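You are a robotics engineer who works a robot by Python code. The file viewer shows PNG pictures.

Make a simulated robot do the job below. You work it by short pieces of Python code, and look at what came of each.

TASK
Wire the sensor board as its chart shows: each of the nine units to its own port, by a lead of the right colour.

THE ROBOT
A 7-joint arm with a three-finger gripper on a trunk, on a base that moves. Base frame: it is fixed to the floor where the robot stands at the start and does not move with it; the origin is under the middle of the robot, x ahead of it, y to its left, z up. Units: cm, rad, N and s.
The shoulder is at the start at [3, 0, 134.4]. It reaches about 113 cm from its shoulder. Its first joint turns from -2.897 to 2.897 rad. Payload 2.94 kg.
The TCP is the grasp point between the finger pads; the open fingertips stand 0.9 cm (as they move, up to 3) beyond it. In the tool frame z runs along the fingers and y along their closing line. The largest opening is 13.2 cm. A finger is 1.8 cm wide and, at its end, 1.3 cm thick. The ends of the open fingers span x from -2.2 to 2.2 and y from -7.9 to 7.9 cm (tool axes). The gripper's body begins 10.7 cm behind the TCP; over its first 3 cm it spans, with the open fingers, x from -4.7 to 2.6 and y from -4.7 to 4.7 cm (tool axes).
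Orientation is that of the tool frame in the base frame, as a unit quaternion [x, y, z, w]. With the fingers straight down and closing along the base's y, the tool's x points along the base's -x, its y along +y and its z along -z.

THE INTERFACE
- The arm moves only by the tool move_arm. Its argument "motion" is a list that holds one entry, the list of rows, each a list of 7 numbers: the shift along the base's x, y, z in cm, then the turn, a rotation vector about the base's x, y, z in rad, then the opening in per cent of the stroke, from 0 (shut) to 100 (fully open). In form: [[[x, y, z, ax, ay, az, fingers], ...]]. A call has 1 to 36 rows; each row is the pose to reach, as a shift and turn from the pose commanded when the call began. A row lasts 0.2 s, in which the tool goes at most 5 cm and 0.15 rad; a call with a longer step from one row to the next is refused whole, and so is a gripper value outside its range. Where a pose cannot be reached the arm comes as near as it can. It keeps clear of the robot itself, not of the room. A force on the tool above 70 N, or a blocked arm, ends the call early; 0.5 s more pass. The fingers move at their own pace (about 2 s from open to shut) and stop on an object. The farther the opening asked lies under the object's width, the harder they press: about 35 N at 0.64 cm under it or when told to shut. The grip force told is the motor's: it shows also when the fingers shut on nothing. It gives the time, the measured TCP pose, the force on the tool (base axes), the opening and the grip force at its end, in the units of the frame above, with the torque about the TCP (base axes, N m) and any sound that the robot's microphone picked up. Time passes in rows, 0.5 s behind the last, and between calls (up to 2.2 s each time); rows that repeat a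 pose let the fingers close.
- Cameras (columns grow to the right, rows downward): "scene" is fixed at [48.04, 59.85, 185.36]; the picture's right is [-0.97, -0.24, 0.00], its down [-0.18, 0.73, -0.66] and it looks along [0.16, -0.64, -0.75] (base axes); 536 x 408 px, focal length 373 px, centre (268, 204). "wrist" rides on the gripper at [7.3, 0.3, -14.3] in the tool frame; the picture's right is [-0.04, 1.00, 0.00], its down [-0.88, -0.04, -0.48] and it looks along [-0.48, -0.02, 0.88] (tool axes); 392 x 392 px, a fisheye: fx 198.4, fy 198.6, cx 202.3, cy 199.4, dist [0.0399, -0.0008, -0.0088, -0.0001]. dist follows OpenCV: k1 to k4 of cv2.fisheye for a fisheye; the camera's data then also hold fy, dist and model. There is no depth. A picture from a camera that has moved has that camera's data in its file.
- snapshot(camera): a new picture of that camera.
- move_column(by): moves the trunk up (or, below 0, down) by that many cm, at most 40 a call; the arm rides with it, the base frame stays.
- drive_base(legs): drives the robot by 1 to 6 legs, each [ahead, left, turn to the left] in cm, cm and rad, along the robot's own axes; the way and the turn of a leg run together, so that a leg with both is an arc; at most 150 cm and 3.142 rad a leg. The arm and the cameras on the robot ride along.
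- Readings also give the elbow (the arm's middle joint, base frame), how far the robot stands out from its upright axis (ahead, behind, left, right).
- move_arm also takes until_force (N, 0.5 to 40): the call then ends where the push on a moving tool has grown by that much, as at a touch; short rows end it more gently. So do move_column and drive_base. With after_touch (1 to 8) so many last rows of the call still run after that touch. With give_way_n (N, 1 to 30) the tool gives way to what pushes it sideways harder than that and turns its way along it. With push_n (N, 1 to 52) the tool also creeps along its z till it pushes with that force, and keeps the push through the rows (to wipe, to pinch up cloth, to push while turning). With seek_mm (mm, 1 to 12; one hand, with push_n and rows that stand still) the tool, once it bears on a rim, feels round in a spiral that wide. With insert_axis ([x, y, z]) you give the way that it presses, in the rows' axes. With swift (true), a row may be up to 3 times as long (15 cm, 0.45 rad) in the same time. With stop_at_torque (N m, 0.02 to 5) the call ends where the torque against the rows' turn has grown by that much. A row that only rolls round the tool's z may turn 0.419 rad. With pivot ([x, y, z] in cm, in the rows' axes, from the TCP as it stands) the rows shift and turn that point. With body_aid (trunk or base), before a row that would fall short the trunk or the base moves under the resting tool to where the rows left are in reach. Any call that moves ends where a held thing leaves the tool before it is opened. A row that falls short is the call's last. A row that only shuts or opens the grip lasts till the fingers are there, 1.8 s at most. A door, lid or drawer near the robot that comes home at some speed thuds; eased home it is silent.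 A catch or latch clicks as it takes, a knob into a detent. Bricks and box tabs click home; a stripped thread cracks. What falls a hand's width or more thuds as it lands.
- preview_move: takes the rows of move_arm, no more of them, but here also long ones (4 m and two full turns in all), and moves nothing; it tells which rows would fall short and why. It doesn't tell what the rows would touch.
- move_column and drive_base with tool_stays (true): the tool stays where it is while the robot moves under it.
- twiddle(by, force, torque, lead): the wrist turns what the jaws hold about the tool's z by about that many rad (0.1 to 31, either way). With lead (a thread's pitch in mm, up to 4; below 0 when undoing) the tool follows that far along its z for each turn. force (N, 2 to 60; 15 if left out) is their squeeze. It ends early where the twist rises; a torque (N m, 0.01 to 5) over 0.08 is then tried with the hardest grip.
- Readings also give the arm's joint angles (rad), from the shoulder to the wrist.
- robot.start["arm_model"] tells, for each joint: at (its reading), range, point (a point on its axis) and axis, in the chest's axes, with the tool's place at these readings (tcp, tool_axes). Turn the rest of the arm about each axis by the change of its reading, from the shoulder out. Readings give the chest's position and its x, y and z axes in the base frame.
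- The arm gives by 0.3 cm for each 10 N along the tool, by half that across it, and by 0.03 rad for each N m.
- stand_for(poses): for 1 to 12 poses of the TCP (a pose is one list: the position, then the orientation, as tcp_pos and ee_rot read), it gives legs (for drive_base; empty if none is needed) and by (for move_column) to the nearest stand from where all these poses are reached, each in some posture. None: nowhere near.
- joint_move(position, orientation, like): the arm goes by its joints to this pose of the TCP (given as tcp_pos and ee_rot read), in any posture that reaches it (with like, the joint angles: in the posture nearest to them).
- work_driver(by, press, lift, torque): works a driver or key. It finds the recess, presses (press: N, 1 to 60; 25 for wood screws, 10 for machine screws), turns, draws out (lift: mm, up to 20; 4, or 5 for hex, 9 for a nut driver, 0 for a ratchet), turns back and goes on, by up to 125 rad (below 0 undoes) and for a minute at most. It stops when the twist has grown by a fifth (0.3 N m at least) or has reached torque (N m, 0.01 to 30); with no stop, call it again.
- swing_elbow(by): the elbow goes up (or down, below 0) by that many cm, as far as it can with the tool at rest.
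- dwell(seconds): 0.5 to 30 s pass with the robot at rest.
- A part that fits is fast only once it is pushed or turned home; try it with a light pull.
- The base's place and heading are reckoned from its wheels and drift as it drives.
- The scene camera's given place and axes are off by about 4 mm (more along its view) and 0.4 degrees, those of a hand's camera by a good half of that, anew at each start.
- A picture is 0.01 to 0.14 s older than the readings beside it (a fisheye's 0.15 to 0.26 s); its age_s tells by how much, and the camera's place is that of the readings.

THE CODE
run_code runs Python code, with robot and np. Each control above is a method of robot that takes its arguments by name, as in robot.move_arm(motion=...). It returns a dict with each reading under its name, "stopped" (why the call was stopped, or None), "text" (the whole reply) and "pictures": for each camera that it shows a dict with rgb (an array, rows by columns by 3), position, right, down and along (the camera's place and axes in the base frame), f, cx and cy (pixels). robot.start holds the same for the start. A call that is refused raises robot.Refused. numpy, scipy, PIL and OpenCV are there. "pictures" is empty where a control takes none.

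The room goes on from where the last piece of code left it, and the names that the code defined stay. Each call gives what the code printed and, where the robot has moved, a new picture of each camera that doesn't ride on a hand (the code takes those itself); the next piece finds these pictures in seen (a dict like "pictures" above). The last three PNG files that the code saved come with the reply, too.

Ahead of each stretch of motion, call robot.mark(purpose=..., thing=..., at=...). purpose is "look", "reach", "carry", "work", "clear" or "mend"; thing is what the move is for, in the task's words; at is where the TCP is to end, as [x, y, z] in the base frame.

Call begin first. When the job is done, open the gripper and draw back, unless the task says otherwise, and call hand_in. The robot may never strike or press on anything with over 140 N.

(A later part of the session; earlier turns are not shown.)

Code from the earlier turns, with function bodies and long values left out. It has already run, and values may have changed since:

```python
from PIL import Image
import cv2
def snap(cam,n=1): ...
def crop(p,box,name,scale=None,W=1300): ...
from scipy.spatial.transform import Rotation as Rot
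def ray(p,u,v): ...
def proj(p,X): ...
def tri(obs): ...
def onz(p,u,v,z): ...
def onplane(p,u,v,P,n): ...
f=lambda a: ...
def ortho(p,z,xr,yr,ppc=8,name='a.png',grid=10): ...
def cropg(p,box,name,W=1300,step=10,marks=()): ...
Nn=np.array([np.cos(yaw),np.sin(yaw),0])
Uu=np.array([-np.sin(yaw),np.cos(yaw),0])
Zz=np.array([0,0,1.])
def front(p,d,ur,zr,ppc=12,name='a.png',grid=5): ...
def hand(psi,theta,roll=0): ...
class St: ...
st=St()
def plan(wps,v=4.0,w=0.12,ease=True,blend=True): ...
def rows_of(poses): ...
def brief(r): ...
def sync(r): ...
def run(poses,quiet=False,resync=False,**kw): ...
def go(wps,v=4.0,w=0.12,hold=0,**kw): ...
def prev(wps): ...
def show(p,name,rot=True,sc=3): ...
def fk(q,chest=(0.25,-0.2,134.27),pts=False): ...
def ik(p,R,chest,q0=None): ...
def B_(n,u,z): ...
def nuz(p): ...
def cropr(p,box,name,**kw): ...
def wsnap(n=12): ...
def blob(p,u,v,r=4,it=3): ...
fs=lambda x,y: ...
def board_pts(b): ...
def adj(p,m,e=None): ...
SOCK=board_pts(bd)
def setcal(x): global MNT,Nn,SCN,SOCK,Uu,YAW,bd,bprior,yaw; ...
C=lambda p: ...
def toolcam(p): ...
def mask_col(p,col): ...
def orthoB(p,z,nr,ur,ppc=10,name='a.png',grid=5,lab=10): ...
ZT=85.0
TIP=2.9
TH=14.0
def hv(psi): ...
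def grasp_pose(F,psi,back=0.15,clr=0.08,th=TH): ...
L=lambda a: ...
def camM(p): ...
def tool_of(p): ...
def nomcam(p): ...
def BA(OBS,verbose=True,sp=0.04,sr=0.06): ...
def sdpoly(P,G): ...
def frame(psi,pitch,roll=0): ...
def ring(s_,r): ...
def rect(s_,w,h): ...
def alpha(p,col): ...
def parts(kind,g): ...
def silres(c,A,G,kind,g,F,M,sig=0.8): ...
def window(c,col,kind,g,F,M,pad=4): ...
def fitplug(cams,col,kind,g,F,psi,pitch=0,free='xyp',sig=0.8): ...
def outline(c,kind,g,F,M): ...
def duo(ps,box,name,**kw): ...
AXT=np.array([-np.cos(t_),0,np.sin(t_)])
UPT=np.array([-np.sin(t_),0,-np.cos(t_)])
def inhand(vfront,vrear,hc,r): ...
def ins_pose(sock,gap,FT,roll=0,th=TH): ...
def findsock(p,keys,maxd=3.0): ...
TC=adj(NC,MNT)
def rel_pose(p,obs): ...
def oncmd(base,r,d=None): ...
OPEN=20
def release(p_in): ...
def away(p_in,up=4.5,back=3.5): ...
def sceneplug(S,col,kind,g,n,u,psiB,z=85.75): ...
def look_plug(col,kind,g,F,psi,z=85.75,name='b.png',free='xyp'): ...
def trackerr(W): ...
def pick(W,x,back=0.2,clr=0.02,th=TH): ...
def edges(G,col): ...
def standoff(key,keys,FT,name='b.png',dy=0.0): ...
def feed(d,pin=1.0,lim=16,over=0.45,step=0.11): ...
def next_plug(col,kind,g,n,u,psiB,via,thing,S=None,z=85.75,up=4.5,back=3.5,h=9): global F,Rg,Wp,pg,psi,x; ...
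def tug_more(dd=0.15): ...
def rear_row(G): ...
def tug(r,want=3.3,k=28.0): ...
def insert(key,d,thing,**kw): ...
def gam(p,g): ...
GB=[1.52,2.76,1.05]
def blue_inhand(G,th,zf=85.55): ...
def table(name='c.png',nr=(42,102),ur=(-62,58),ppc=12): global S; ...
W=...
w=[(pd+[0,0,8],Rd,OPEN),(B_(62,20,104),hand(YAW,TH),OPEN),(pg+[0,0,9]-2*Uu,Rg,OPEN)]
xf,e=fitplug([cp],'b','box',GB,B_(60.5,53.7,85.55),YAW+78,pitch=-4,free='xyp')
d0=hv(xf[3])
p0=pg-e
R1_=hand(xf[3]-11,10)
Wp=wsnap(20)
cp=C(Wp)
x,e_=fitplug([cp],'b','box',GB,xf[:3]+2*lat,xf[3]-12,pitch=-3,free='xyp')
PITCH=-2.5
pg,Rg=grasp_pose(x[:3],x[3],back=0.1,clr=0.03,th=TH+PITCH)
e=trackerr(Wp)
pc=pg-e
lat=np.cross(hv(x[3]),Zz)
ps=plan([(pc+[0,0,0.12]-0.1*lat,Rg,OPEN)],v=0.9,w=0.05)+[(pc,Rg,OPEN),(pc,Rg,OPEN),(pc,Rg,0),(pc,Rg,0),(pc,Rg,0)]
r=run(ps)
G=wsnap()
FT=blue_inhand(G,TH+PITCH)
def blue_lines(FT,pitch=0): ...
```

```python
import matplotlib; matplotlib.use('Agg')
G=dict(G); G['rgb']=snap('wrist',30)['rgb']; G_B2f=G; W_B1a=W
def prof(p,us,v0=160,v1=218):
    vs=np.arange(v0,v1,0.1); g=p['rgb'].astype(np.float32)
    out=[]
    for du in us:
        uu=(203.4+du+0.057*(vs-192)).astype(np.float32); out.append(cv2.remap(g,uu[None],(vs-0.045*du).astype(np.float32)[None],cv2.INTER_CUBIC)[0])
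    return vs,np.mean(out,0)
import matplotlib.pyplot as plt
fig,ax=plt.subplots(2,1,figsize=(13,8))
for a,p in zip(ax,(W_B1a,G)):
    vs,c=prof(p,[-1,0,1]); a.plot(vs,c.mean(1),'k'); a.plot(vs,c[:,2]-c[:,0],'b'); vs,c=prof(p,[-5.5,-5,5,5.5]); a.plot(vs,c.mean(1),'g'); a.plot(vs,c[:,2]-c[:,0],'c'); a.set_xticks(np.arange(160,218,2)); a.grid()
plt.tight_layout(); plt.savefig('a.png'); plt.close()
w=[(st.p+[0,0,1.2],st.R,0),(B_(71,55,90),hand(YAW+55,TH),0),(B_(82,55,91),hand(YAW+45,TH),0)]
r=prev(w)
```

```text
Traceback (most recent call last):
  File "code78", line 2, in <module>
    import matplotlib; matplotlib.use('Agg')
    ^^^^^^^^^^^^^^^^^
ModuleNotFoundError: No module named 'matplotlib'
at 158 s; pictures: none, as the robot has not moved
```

```python
G=dict(G); G['rgb']=snap('wrist',30)['rgb']; G_B2f=G; W_B1a=W
def prof(p,us,v0=160,v1=218):
    vs=np.arange(v0,v1,0.1); g=p['rgb'].astype(np.float32)
    out=[]
    for du in us:
        uu=(203.4+du+0.057*(vs-192)).astype(np.float32); out.append(cv2.remap(g,uu[None],(vs-0.045*du).astype(np.float32)[None],cv2.INTER_CUBIC)[0])
    return vs,np.mean(out,0)
def plotprof(ps,name='a.png'):
    ims=[]
    for p in ps:
        im=np.full((380,1300,3),255,np.uint8); X=lambda v:((v-160)*22).astype(int); Y=lambda y:(330-np.clip(y,-20,160)*2).astype(int)
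        for v in range(160,218,2): cv2.line(im,((v-160)*22,0),((v-160)*22,380),(220,220,220),1); cv2.putText(im,str(v),((v-160)*22-12,14),0,0.4,(0,0,0),1)
        vs,c=prof(p,[-1,0,1]); vs,d=prof(p,[-5.5,-5,5,5.5])
        for y,col in [(c.mean(1),(0,0,0)),(c[:,2]-c[:,0],(0,0,255)),(d.mean(1),(0,160,0)),(d[:,2]-d[:,0],(0,200,200))]:
            cv2.polylines(im,[np.stack([X(vs),Y(y)],1).astype(np.int32)],False,col,1,cv2.LINE_AA)
        ims.append(im)
    Image.fromarray(np.vstack(ims)).save(name)
plotprof([W_B1a,G])
for pit in (0,-3,-6):
    ls=blue_lines(FT,pit); print(pit,'front top',ls[0][:,1].max().round(1)-.35,'rear top',ls[1][:,1].max().round(1)-.35,'rear bottom',ls[1][:,1].min().round(1)+.35,'tip',ls[2][:,1].max().round(1)-.3)
w=[(st.p+[0,0,1.2],st.R,0),(B_(71,55,90),hand(YAW+55,TH),0),(B_(82,55,91),hand(YAW+45,TH),0)]
r=prev(w)
```

```text
0 front top 201.35 rear top 178.75 rear bottom 172.04999999999998 tip 208.5
-3 front top 201.55 rear top 179.95000000000002 rear bottom 172.65 tip 208.2
-6 front top 201.65 rear top 181.25 rear bottom 173.45 tip 207.79999999999998
every row is in reach
at 158 s; pictures: scene, a.png
```

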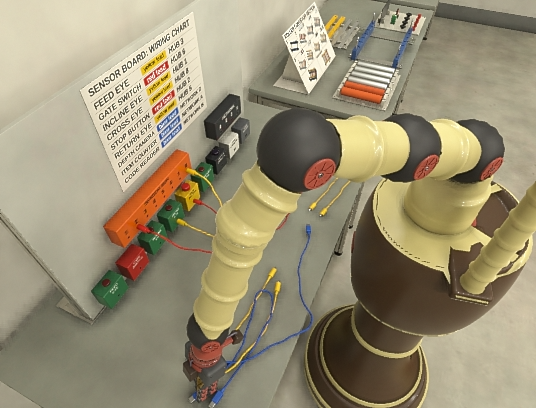

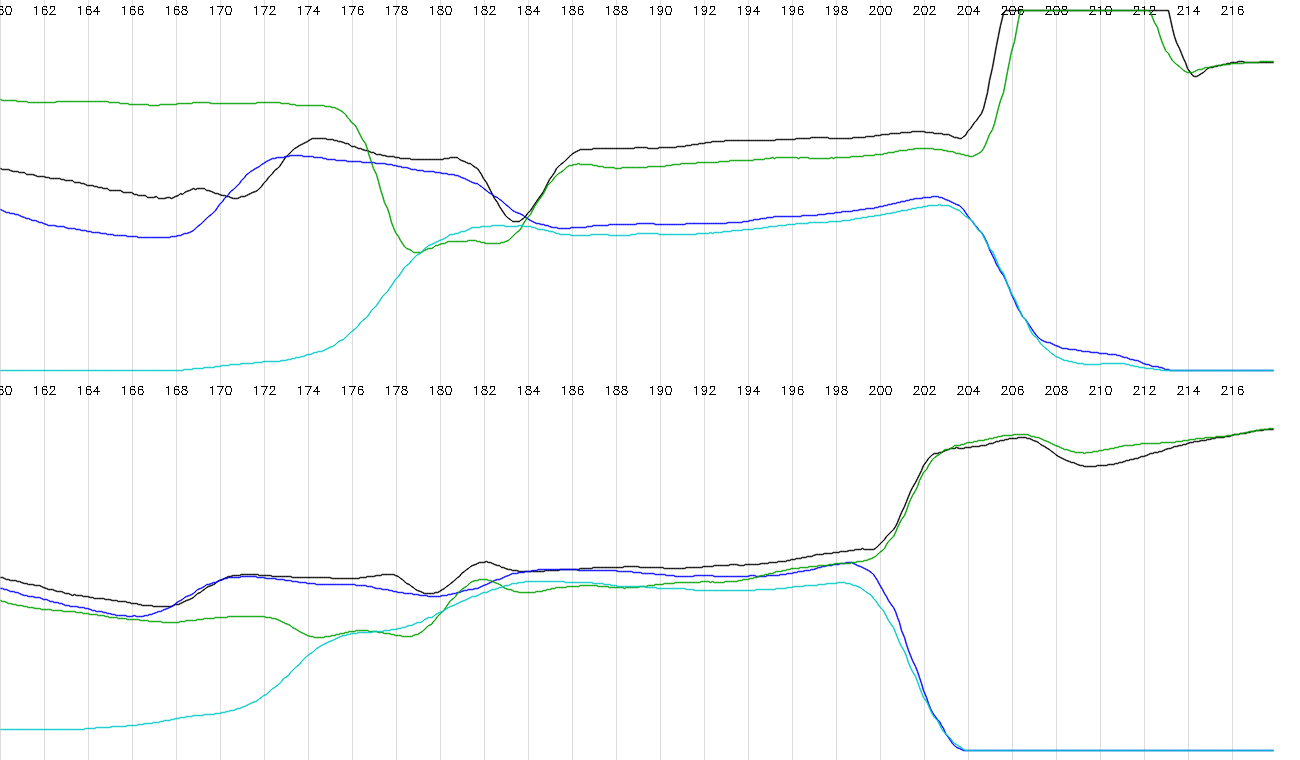

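```python
robot.mark(purpose='carry',thing='blue lead for the depth camera, slipped out of the weave',at=L(w[-1][0]))
go(w,v=1.8,w=0.1)
table(nr=(40,95),ur=(-15,62),ppc=15)
W=wsnap(8); show(W,'a.png',sc=2)
```

```text
t 161.0 tcp [91.25, 37.89, 90.87] F [-0.6, 0.2, -0.3] T [0.03, 0.02, 0.02] w 1.52 gf 35.0 stop None
   q [-0.576, 1.361, -0.218, 1.246, 0.005, 0.496, -0.019] elbow [58.64, 16.6, 145.11] chest [19.68, -6.53, 134.76] joints allow a turn about the tool's z of: [2.967, -2.967]
   err [ 0.12 -0.11 -0.13] [-0.03 -0.05 -0.06]
at 161 s; pictures: scene, c.png, a.png
```

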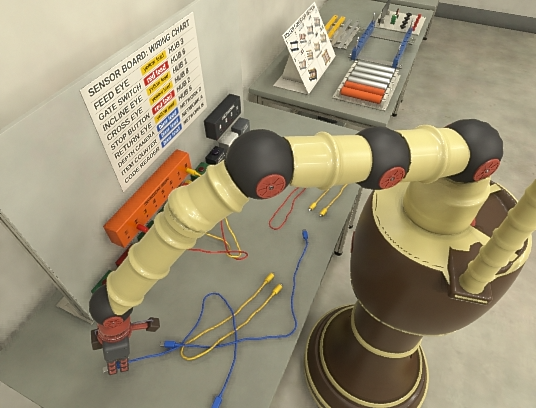

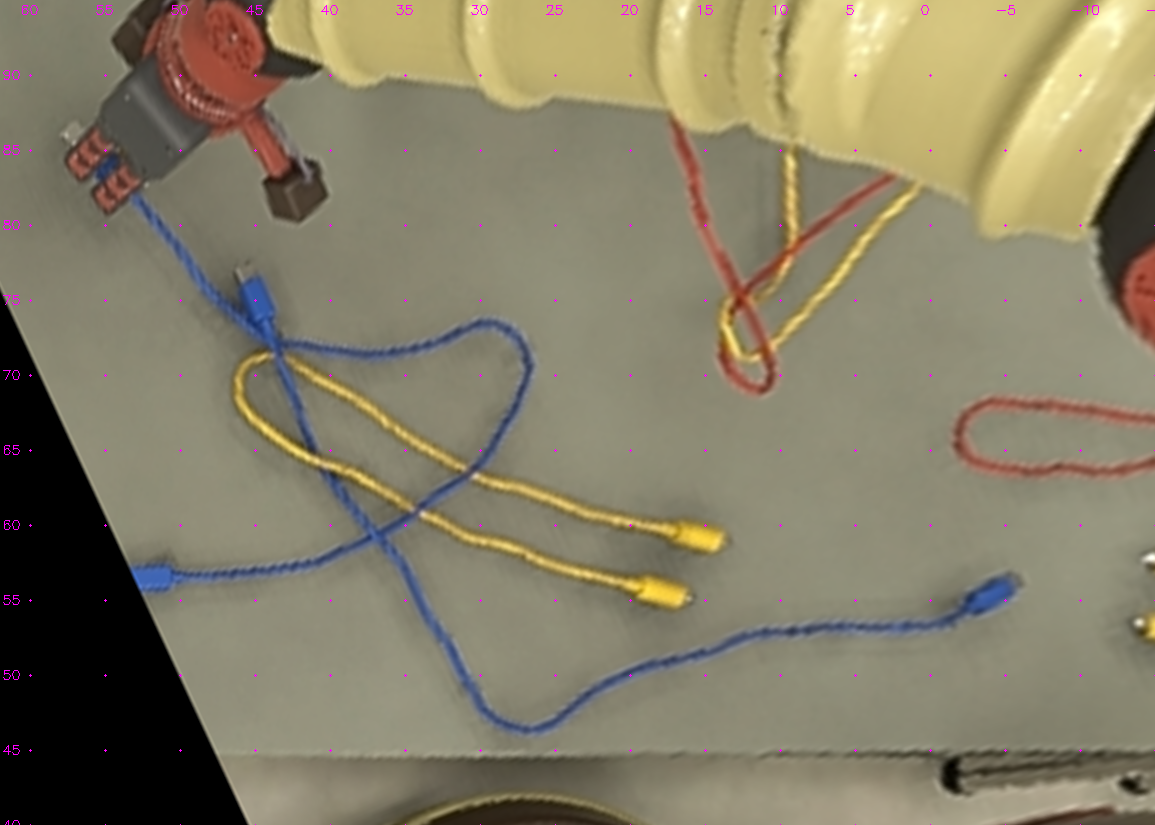

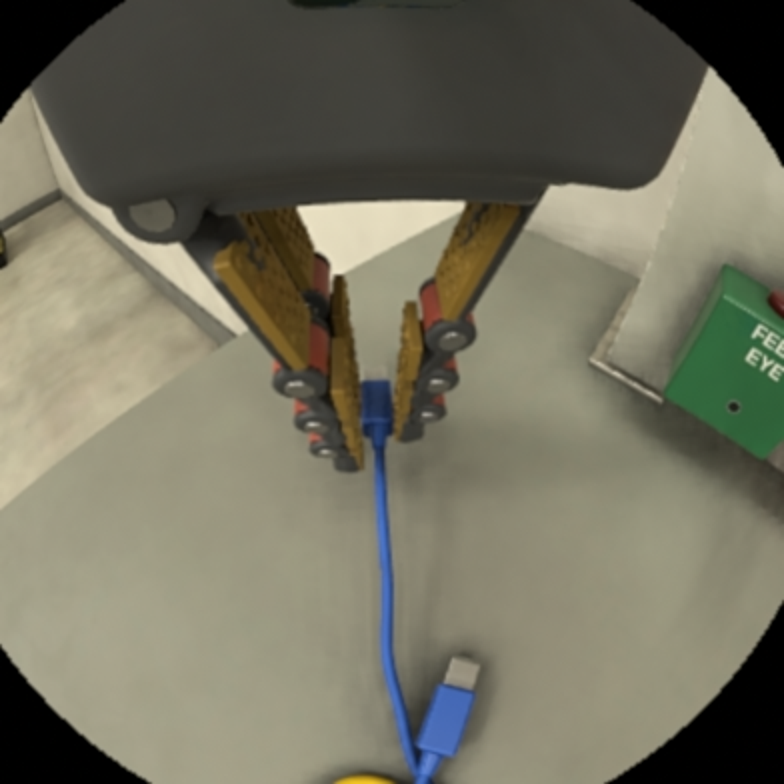

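```python
def setdown(p,R,steps=(0.4,0.75,0.93,1,1)):
    p0=st.p.copy(); rv=(R*st.R.inv()).as_rotvec(); R_=st.R
    return run([(p0+(p-p0)*k,Rot.from_rotvec(rv*k)*R_,0) for k in steps]+[(p,R,OPEN)]*2)
pd=B_(81.5,55.5,88.45); Rd=hand(YAW+46,11.5)
robot.mark(purpose='mend',thing='blue plug set down, to lift the other one off its cable',at=L(pd))
r=setdown(pd,Rd)
F=B_(76.3,45.2,85.55); psi=YAW+17
pg,Rg=grasp_pose(F,psi,back=0.2,clr=0,th=10)
w=[(pd+[0,0,4],Rd,OPEN),(pg+[0,0,7],Rg,OPEN)]
robot.mark(purpose='mend',thing='plug of the first blue lead, off the second blue lead',at=L(pg))
go(w,v=3.0)
Wp,x=look_plug('b','box',GB,F,psi,z=85.6)
```

```text
t 162.8 tcp [90.69, 38.44, 88.37] F [0.2, 0.0, 0.3] T [0.04, 0.0, 0.0] w 2.61 gf 0.1 stop None
   q [-0.583, 1.426, -0.215, 1.161, 0.009, 0.557, -0.028] elbow [59.17, 17.59, 142.22] chest [19.68, -6.53, 134.76] mean force: [-0.21, 0.12, 0.16] | joints allow a turn about the tool's z of: [2.967, -2.967]
   err [-0.05 -0.15 -0.08] [ 0.21 -0.21 -0.17]
t 164.8 tcp [80.85, 29.02, 95.12] F [-0.7, -0.2, 0.7] T [0.0, -0.01, 0.01] w 2.61 gf 0.1 stop None
   q [-0.581, 1.044, -0.099, 1.677, -0.227, 0.363, 0.688] elbow [55.3, 15.02, 155.84] chest [19.61, -6.53, 134.69] joints allow a turn about the tool's z of: [2.269, -3.665]
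   err [ 0.07 -0.19 -0.12] [ 0.08 -0.1  -0.03]
wrist fit [75.69 44.81 85.6 ] heading 17.3 pitch 0.0 [1.52 2.76 1.05] rms 0.233 moved [-0.61 -0.39  0.  ]
at 165 s; pictures: scene, b.png
```

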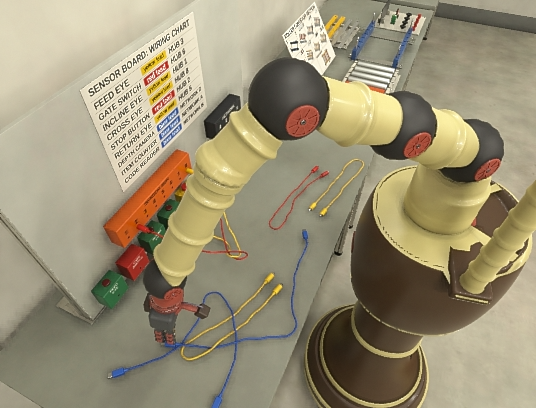

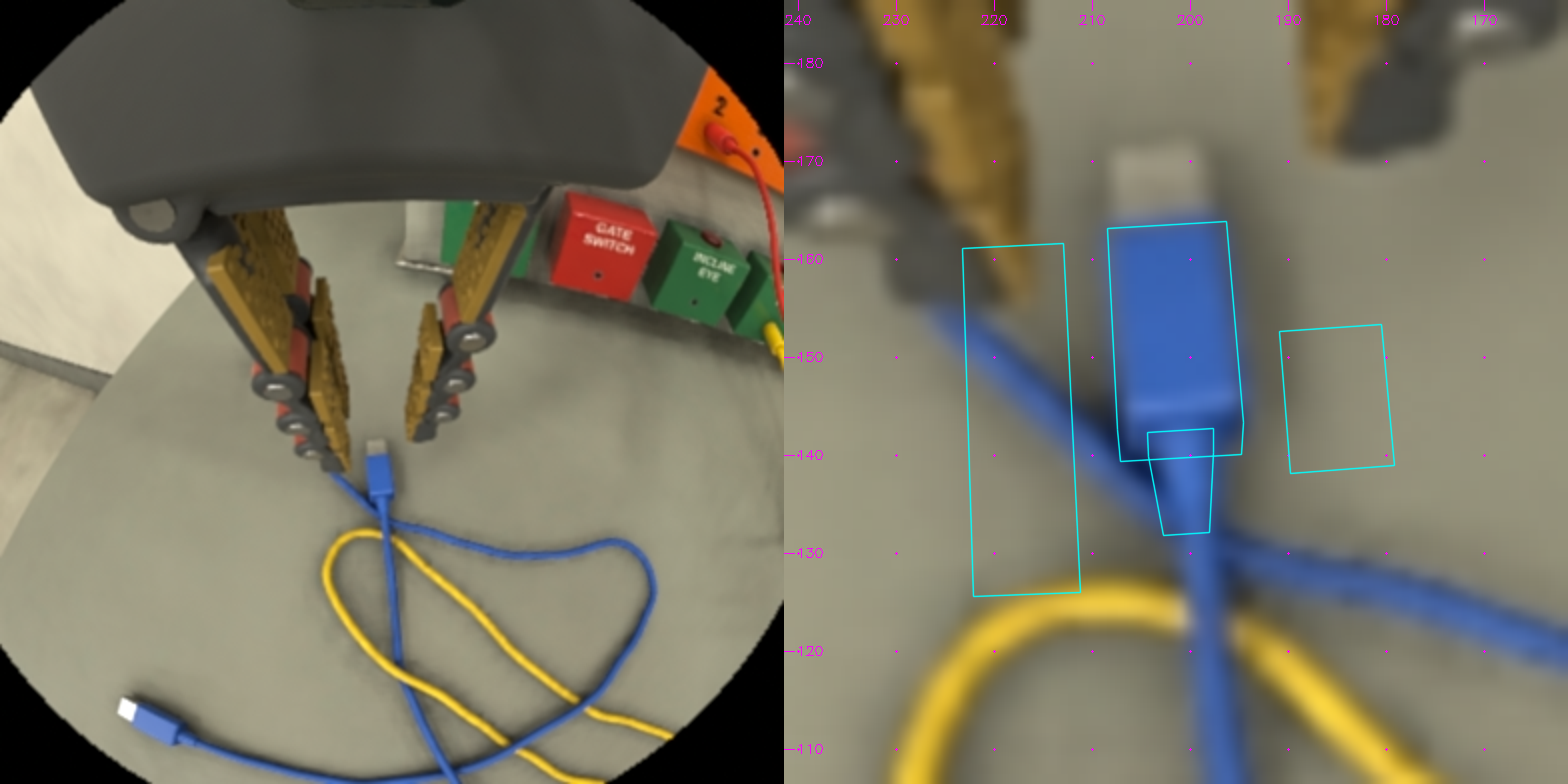

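```python
Fc=x[:3]+0.25*hv(x[3]); Rg=hand(x[3],2); c=Fc-1.5*hv(x[3]); c[2]=ZT+0.62; pg=c-Rg.apply([0,0,TIP]); e=trackerr(Wp); pc=pg-e
ps=plan([(pc+[0,0,2.0],Rg,OPEN),(pc+[0,0,0.4],Rg,OPEN)],v=2.6,w=0.1)+[(pc,Rg,OPEN),(pc,Rg,OPEN),(pc,Rg,0),(pc,Rg,0)]
r=run(ps); G=wsnap(8); cropr(G,(160,140,245,225),'a.png',step=5,W=700);
```

```text
t 167.5 tcp [81.57, 29.18, 88.61] F [0.6, 0.0, 0.7] T [0.02, 0.02, 0.01] w 1.47 gf 34.9 stop None
   q [-0.553, 1.218, -0.105, 1.471, -0.037, 0.524, 0.48] elbow [58.36, 15.14, 148.71] chest [19.75, -6.59, 134.84] mean force: [0.11, 0.02, 0.02] | joints allow a turn about the tool's z of: [2.443, -3.491]
   err [-0.   -0.09 -0.  ] [-0.23  0.15 -0.17]
at 168 s; pictures: scene, a.png
```

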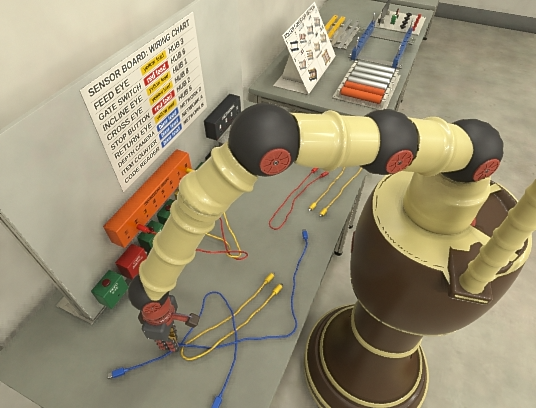

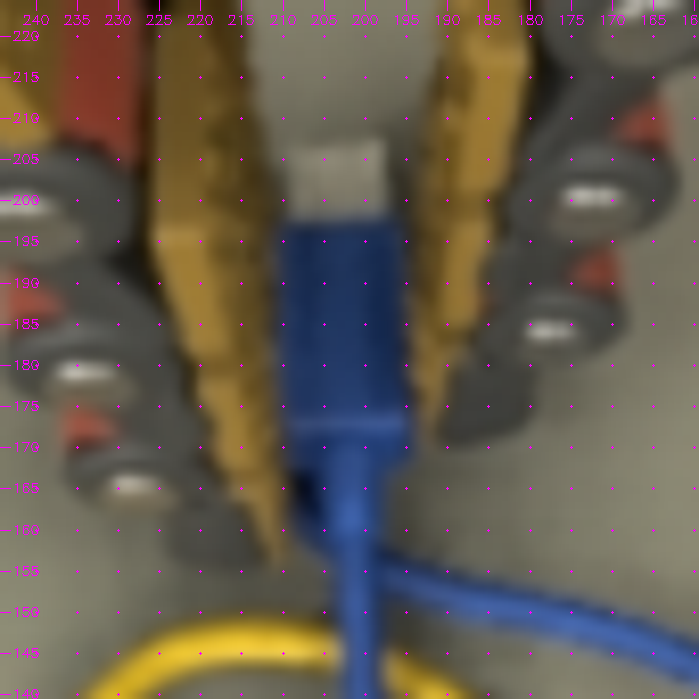

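```python
off=st.p-B_(*nuz(pg)); z0=st.p[2]
pd=B_(66.3,51.0,z0+0.1); Rd=hand(YAW+84,6)
robot.mark(purpose='mend',thing='plug of the first blue lead, laid to the left',at=L(pd))
go([(B_(73.3,44.3,z0+2.8),hand(YAW+20,6),0),(B_(70.5,48.2,z0+3.2),hand(YAW+55,6),0),(pd+[0,0,1.2],Rd,0)],v=1.6,w=0.12,quiet=True)
r=setdown(pd,Rd,steps=(0.5,0.9,1))
F,psi=B_(83.6,57.6,85.55),YAW+46
pg,Rg=grasp_pose(F,psi,back=0.2,clr=0,th=TH)
robot.mark(purpose='reach',thing='second blue lead, for the depth camera, first plug',at=L(pg))
go([(pd+[0,0,5],Rd,OPEN),(pg+[0,0,7.5],Rg,OPEN)],v=3.3,w=0.13)
Wp,x=look_plug('b','box',GB,F,psi,z=85.53)
table(nr=(40,95),ur=(-15,62),ppc=13)
```

```text
t 172.0 tcp [74.86, 37.1, 88.53] F [0.2, -0.7, 0.3] T [0.0, 0.0, -0.01] w 2.59 gf 0.0 stop None
   q [-0.67, 1.154, -0.038, 1.525, 0.147, 0.412, -0.731] elbow [55.12, 19.36, 149.77] chest [19.74, -6.53, 134.77] mean force: [0.08, -0.21, 0.12] | joints allow a turn about the tool's z of: [3.665, -2.269]
   err [-0.09 -0.03 -0.18] [-0.01  0.01 -0.05]
t 174.1 tcp [90.94, 38.47, 95.76] F [0.1, 0.6, -0.5] T [0.01, 0.01, 0.02] w 2.59 gf 0.1 stop None
   q [-0.583, 1.227, -0.11, 1.232, 0.014, 0.545, -0.033] elbow [57.96, 16.73, 148.46] chest [19.86, -6.52, 134.77] joints allow a turn about the tool's z of: [2.967, -2.967]
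   err [ 0.23 -0.04 -0.09] [-0.08  0.14 -0.1 ]
wrist fit [83.61 57.42 85.53] heading 51.4 pitch 0.0 [1.52 2.76 1.05] rms 0.086 moved [ 0.01 -0.18  0.  ]
at 174 s; pictures: scene, b.png, c.png
```

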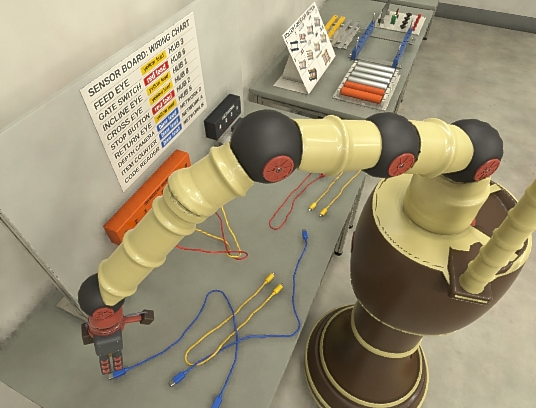

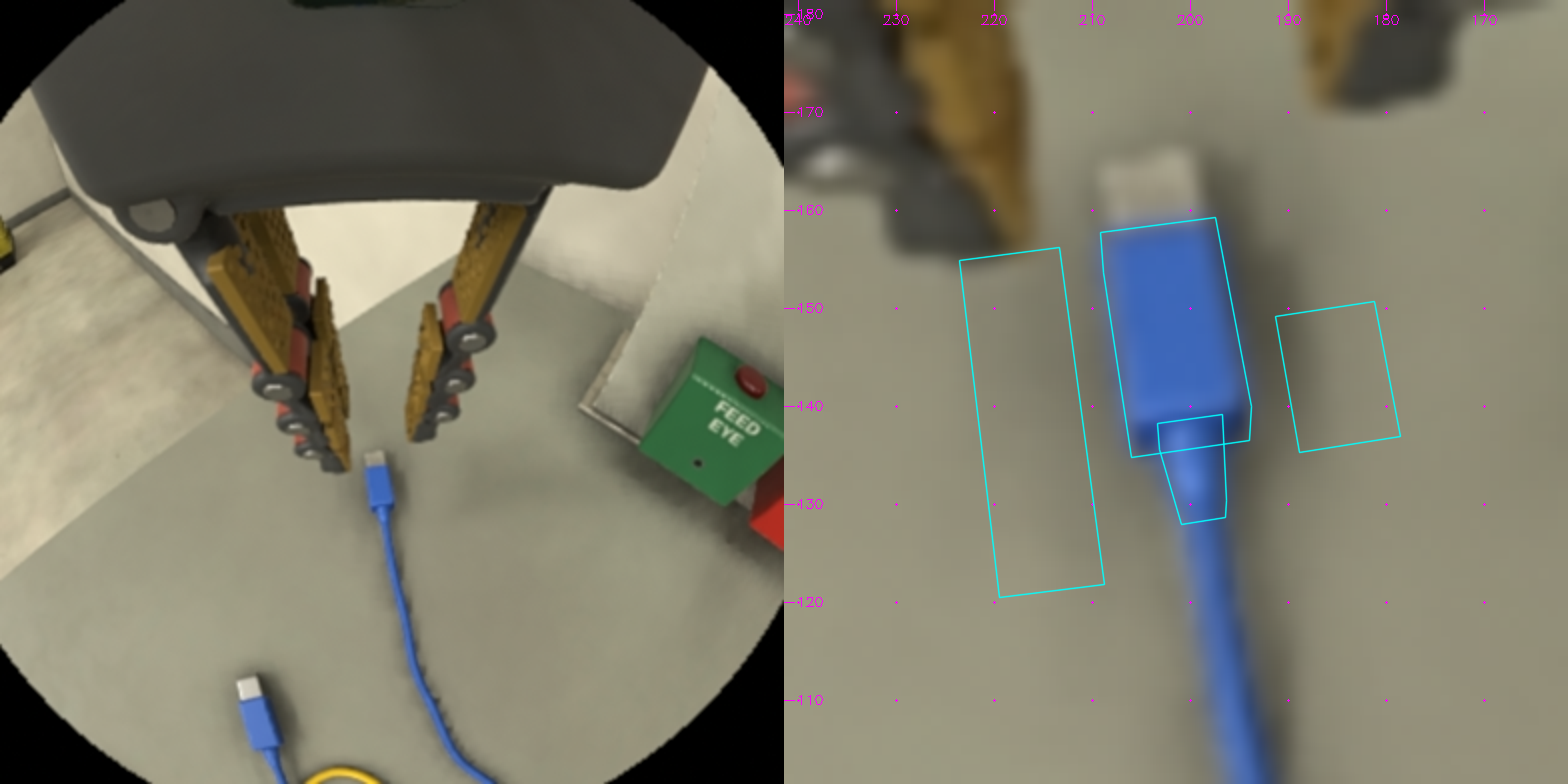

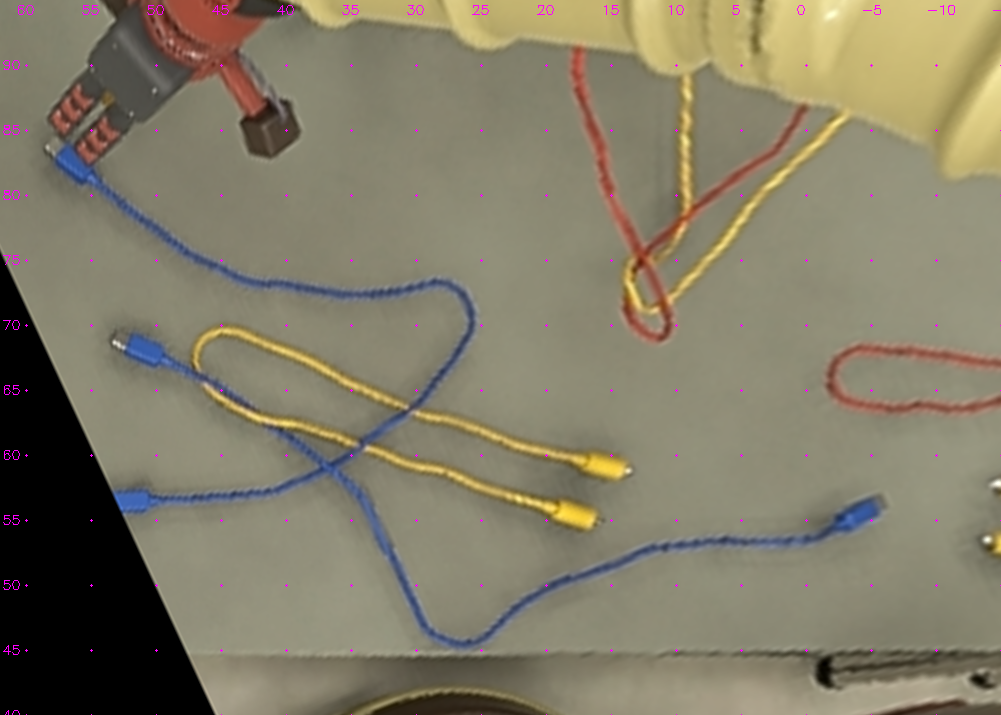

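```python
G=pick(Wp,x,back=0.2,clr=0.02,th=TH); FT=blue_inhand(G,TH,zf=85.53)
G['rgb']=snap('wrist',24)['rgb']; G_lvl=G; FT_lvl=FT.copy(); plotprof([G])
for pit in (0,):
    ls=blue_lines(FT,pit); print(pit,'front top',ls[0][:,1].max().round(1)-.35,'rear top',ls[1][:,1].max().round(1)-.35,'rear bottom',ls[1][:,1].min().round(1)+.35,'tip',ls[2][:,1].max().round(1)-.3)
w=[(st.p+[0,0,7],st.R,0),(B_(75,40,110),hand(YAW+5,TH),0),(B_(66,18,120),hand(YAW-40,TH),0),(B_(62,1,121),hand(YAW-65,TH),0)]
r=prev(w+[(B_(62,-30,118),hand(YAW-70,TH),0)])
```

```text
t 176.9 tcp [90.43, 37.95, 88.27] F [-0.9, 0.2, 1.6] T [0.03, 0.03, 0.01] w 1.49 gf 35.3 stop None
   q [-0.571, 1.328, -0.072, 1.162, 0.075, 0.471, -0.188] elbow [59.29, 16.85, 143.11] chest [19.83, -6.52, 134.77] mean force: [-0.45, 0.69, 2.04] | joints allow a turn about the tool's z of: [3.142, -2.793]
   err [-0.03 -0.17 -0.12] [ 0.2  -0.1  -0.27]
tcp z 88.3305707375522 wanted [90.86 38.11 88.37]
front edge row (colour) [202.62]
front centre [-2.42  0.    3.49] s 3.1958827186291456 h -2.7983282570359242
0 front top 202.35 rear top 180.25 rear bottom 173.65 tip 209.29999999999998
every row is in reach
at 177 s; pictures: scene, a.png
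```

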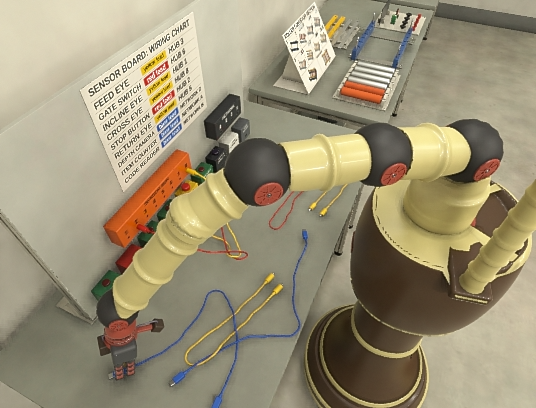

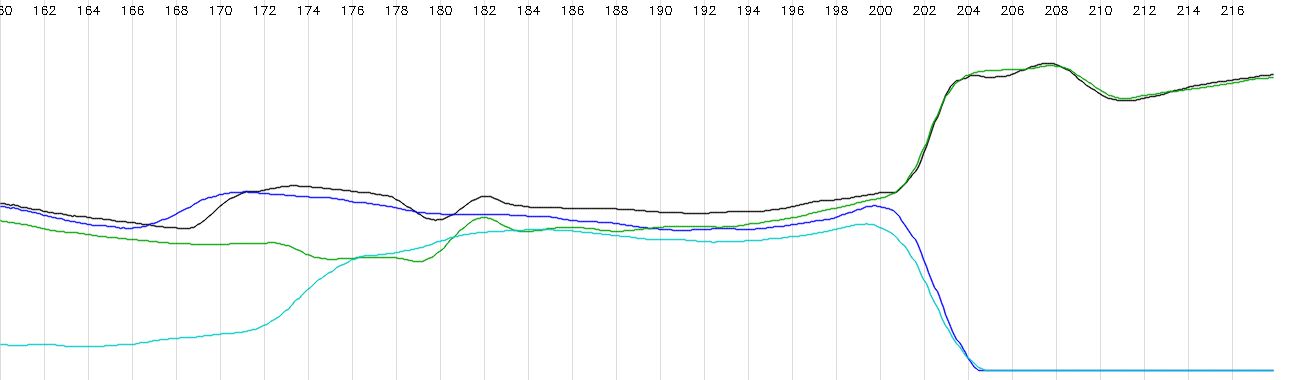

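```python
robot.mark(purpose='carry',thing='blue lead, first plug, to the depth camera',at=L(ins_pose(SOCK['depth'],0,FT)[0]))
go(w,v=3.0,w=0.12)
go([(B_(62,-8,122),hand(YAW-68,TH),0)],v=1.6,quiet=True)
S=snap('scene',6); cropg(S,(150,170,350,408),'a.png',step=20,W=1000);
```

```text
t 182.6 tcp [61.08, -11.26, 120.89] F [-0.2, 0.6, -0.7] T [0.01, -0.02, -0.03] w 1.49 gf 34.6 stop None
   q [-0.059, 0.063, 0.14, 2.328, -0.436, 0.606, 1.751] elbow [31.84, -6.82, 178.78] chest [19.45, -6.95, 135.1] joints allow a turn about the tool's z of: [1.222, -4.712]
   err [ 0.07 -0.18 -0.11] [-0.15 -0.06 -0.11]
at 185 s; pictures: scene, a.png
```

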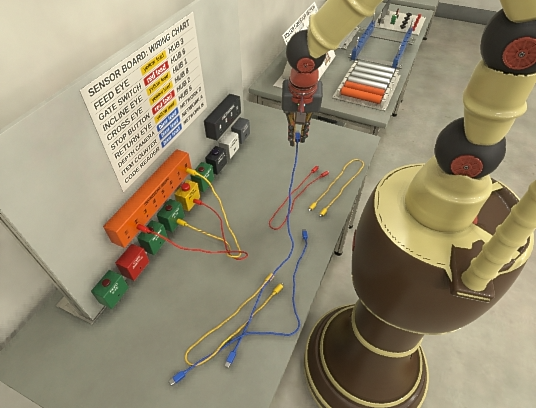

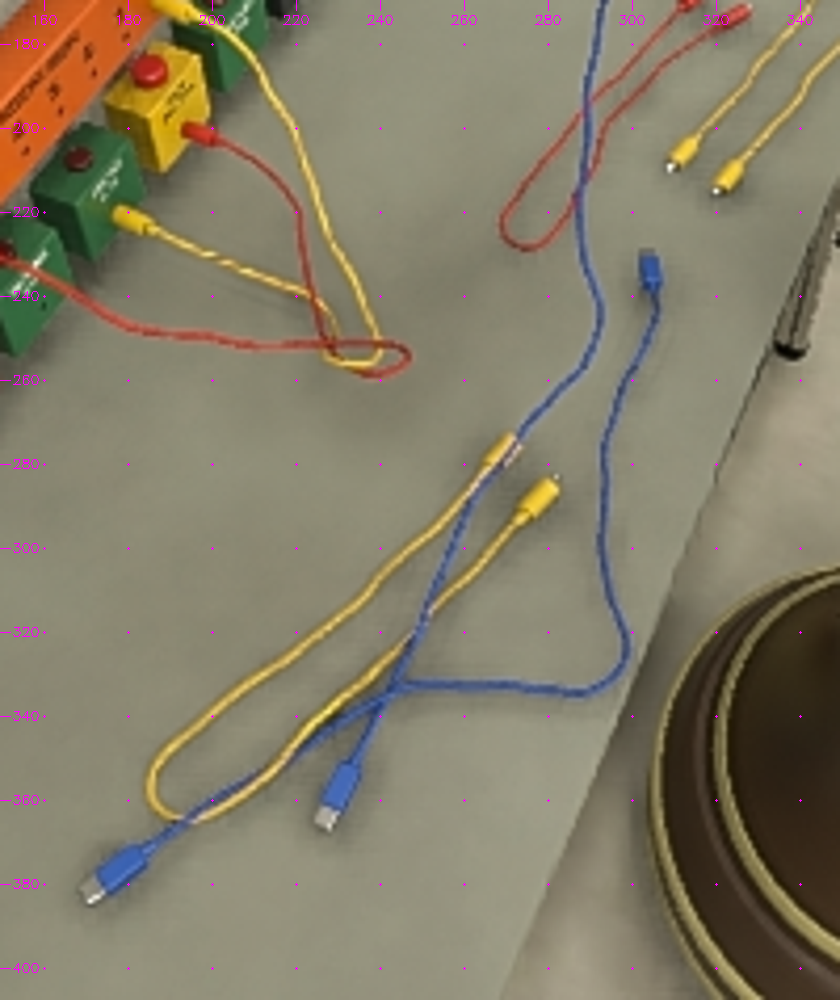

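```python
go([(B_(63,-19,123),hand(YAW-68,TH),0)],v=1.6,quiet=True)
S=snap('scene',6); cropg(S,(150,170,350,408),'a.png',step=20,W=1000);
```

```text
at 188 s; pictures: scene, a.png
```

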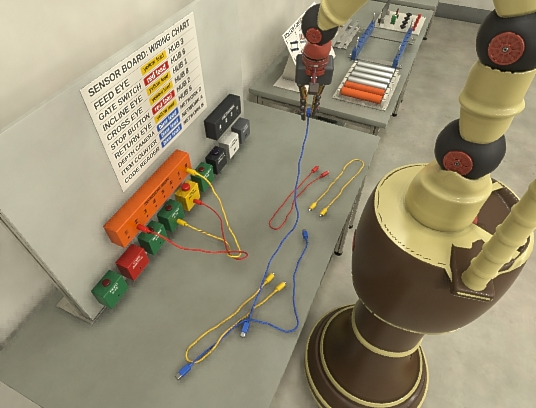

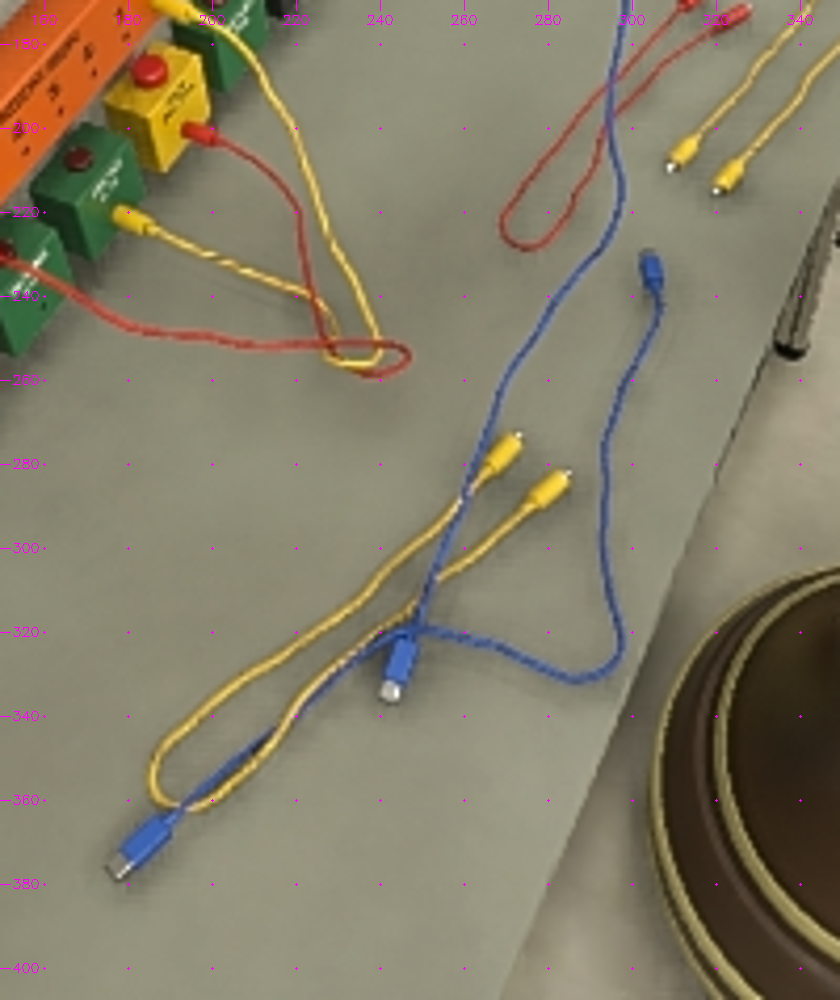

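```python
w=[(B_(62,-4,137),hand(YAW-60,TH),0),(B_(60,12,147),hand(YAW-50,TH),0),(B_(60,17,153),hand(YAW-50,TH),0)]
r=prev(w)
if 'every row' in r['text']:
    go(w,v=2.6,quiet=False)
    S=snap('scene',6); cropg(S,(150,170,350,408),'a.png',step=20,W=1000);
```

```text
every row is in reach
t 193.5 tcp [62.06, 4.92, 152.84] F [0.9, 0.2, -1.4] T [0.01, -0.04, -0.05] w 1.49 gf 35.4 stop None
   q [-0.447, -0.054, -0.119, 1.871, -0.248, 1.433, 1.557] elbow [21.01, -7.5, 180.03] chest [19.39, -6.83, 135.05] joints allow a turn about the tool's z of: [1.396, -4.538]
   err [-0.1  -0.09 -0.16] [-0.07 -0.01 -0.5 ]
at 194 s; pictures: scene, a.png
```

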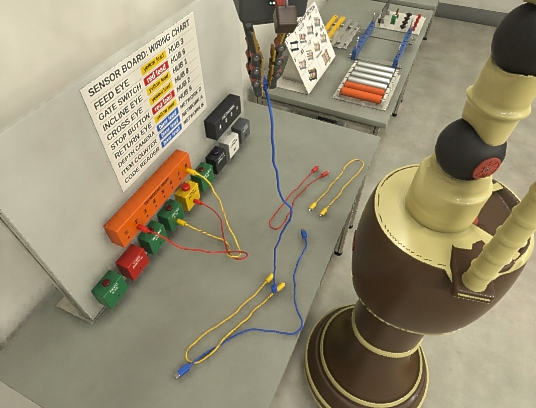

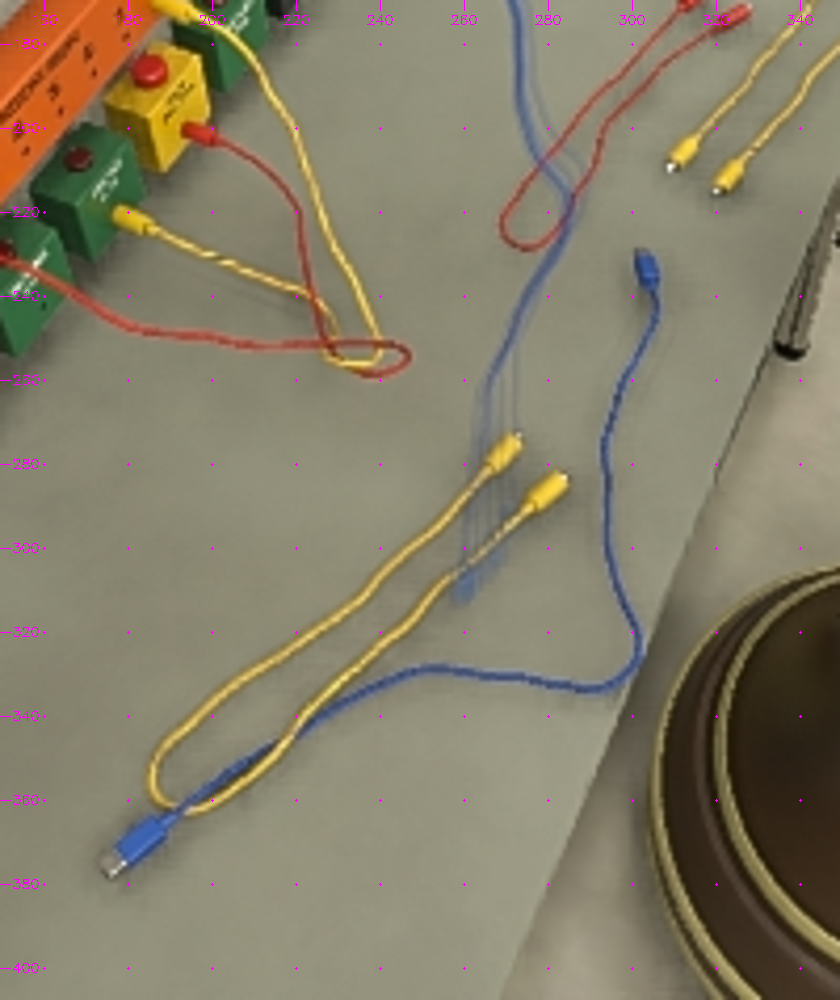

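```python
w=[(B_(58,0,158),hand(YAW-25,TH),0),(B_(62,-30,158),hand(YAW+30,TH),0),(B_(74,-45,155),hand(YAW+58,TH),0)]
w2=[(B_(76,-42,147),hand(YAW+60,TH),0),(B_(80,-30,134),hand(YAW+60,TH),0),(B_(80,-20,116),hand(YAW+35,TH),0)]
r=prev(w+w2)
if 'every row' in r['text']:
    robot.mark(purpose='carry',thing='blue lead, first plug, to the item counter',at=L(ins_pose(SOCK['item'],0,FT)[0]))
    go(w,v=2.6,w=0.11)
    for i in range(3):
        S=snap('scene',1); print(robot.snapshot(camera='scene')['taken']); cropg(S,(220,0,400,220),'abc'[i]+'.png',step=20,W=500)
```

```text
every row is in reach
t 203.2 tcp [63.88, -58.57, 155.03] F [0.0, 0.1, -0.9] T [0.01, -0.03, 0.0] w 1.53 gf 35.3 stop None
   q [0.984, 0.611, -0.148, 0.97, 0.244, 1.759, -1.761] elbow [36.48, -29.2, 171.75] chest [19.52, -7.56, 135.06] joints allow a turn about the tool's z of: [4.712, -1.222]
   err [ 0.05 -0.04  0.03] [ 0.29  0.11 -0.08]
at 204 s; pictures: scene, a.png, b.png, c.png
```

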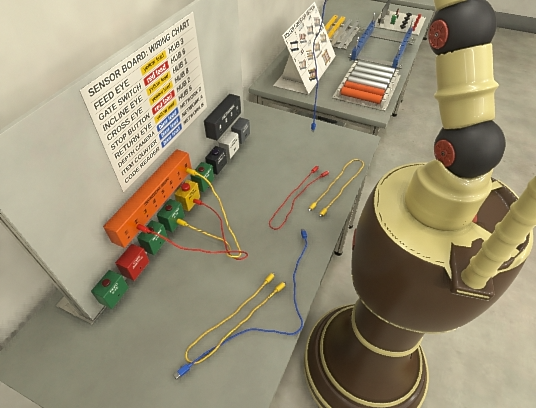

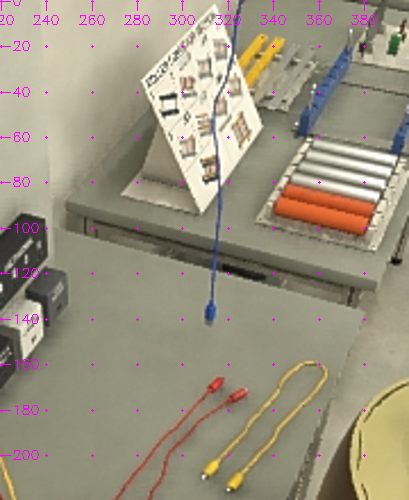

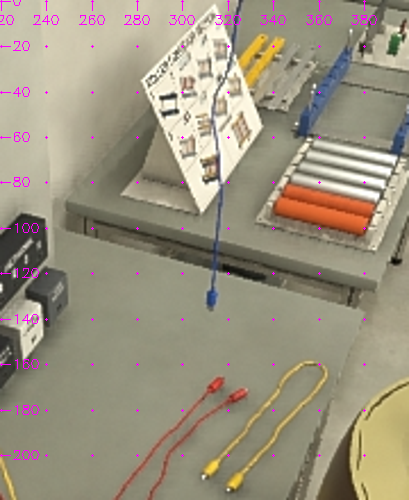

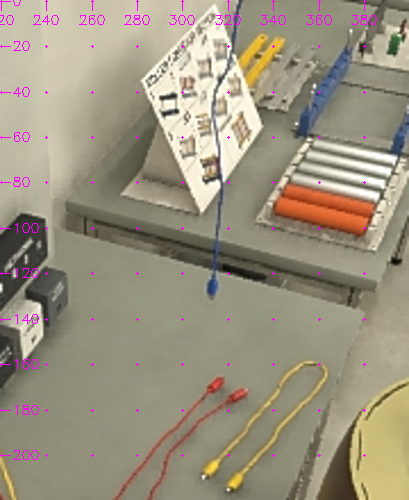

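```python
w2=[(B_(75.5,-43,149),hand(YAW+60,TH),0),(B_(79,-35,142),hand(YAW+60,TH),0),(B_(81,-26,130),hand(YAW+55,TH),0),(B_(80,-20,114),hand(YAW+30,TH),0)]
pS,RS=ins_pose(SOCK['item'],2.7,FT)
w2+=[(pS-6*Nn+3*Zz+1.5*Uu,hand(YAW+5,TH),0),(pS,RS,0)]
r=prev(w2)
if 'every row' in r['text']:
    go(w2,v=2.6,w=0.11)
    Ws,d=standoff('item',['ret','depth','item','code'],FT); edges(Ws,'b')
    table()
```

```text
every row is in reach
t 213.2 tcp [80.52, -43.16, 93.54] F [-0.4, -0.3, 0.0] T [0.04, 0.04, -0.03] w 1.48 gf 34.7 stop None
   q [0.588, 0.845, 0.344, 1.466, 0.37, 0.267, -0.74] elbow [54.32, -28.74, 154.62] chest [19.64, -7.29, 135.08] joints allow a turn about the tool's z of: [3.665, -2.269]
   err [-0.1  -0.21 -0.15] [-0.15 -0.31 -0.02]
   ret [351.9  207.85] [ 0.74 -0.67]
   depth [288.99 213.07] [ 0.93 -0.5 ]
   item [206.79 217.65] [ 0.67 -0.66]
   code [124.76 220.49] [ 0.15 -0.63]
socket minus plug front (n,u,z) [2.69 0.21 0.18] tool err [-0.  -0.2 -0.2] [-0.12 -0.3  -0.1 ]
front edge row (colour) [202.41]
at 213 s; pictures: scene, b.png, c.png
```

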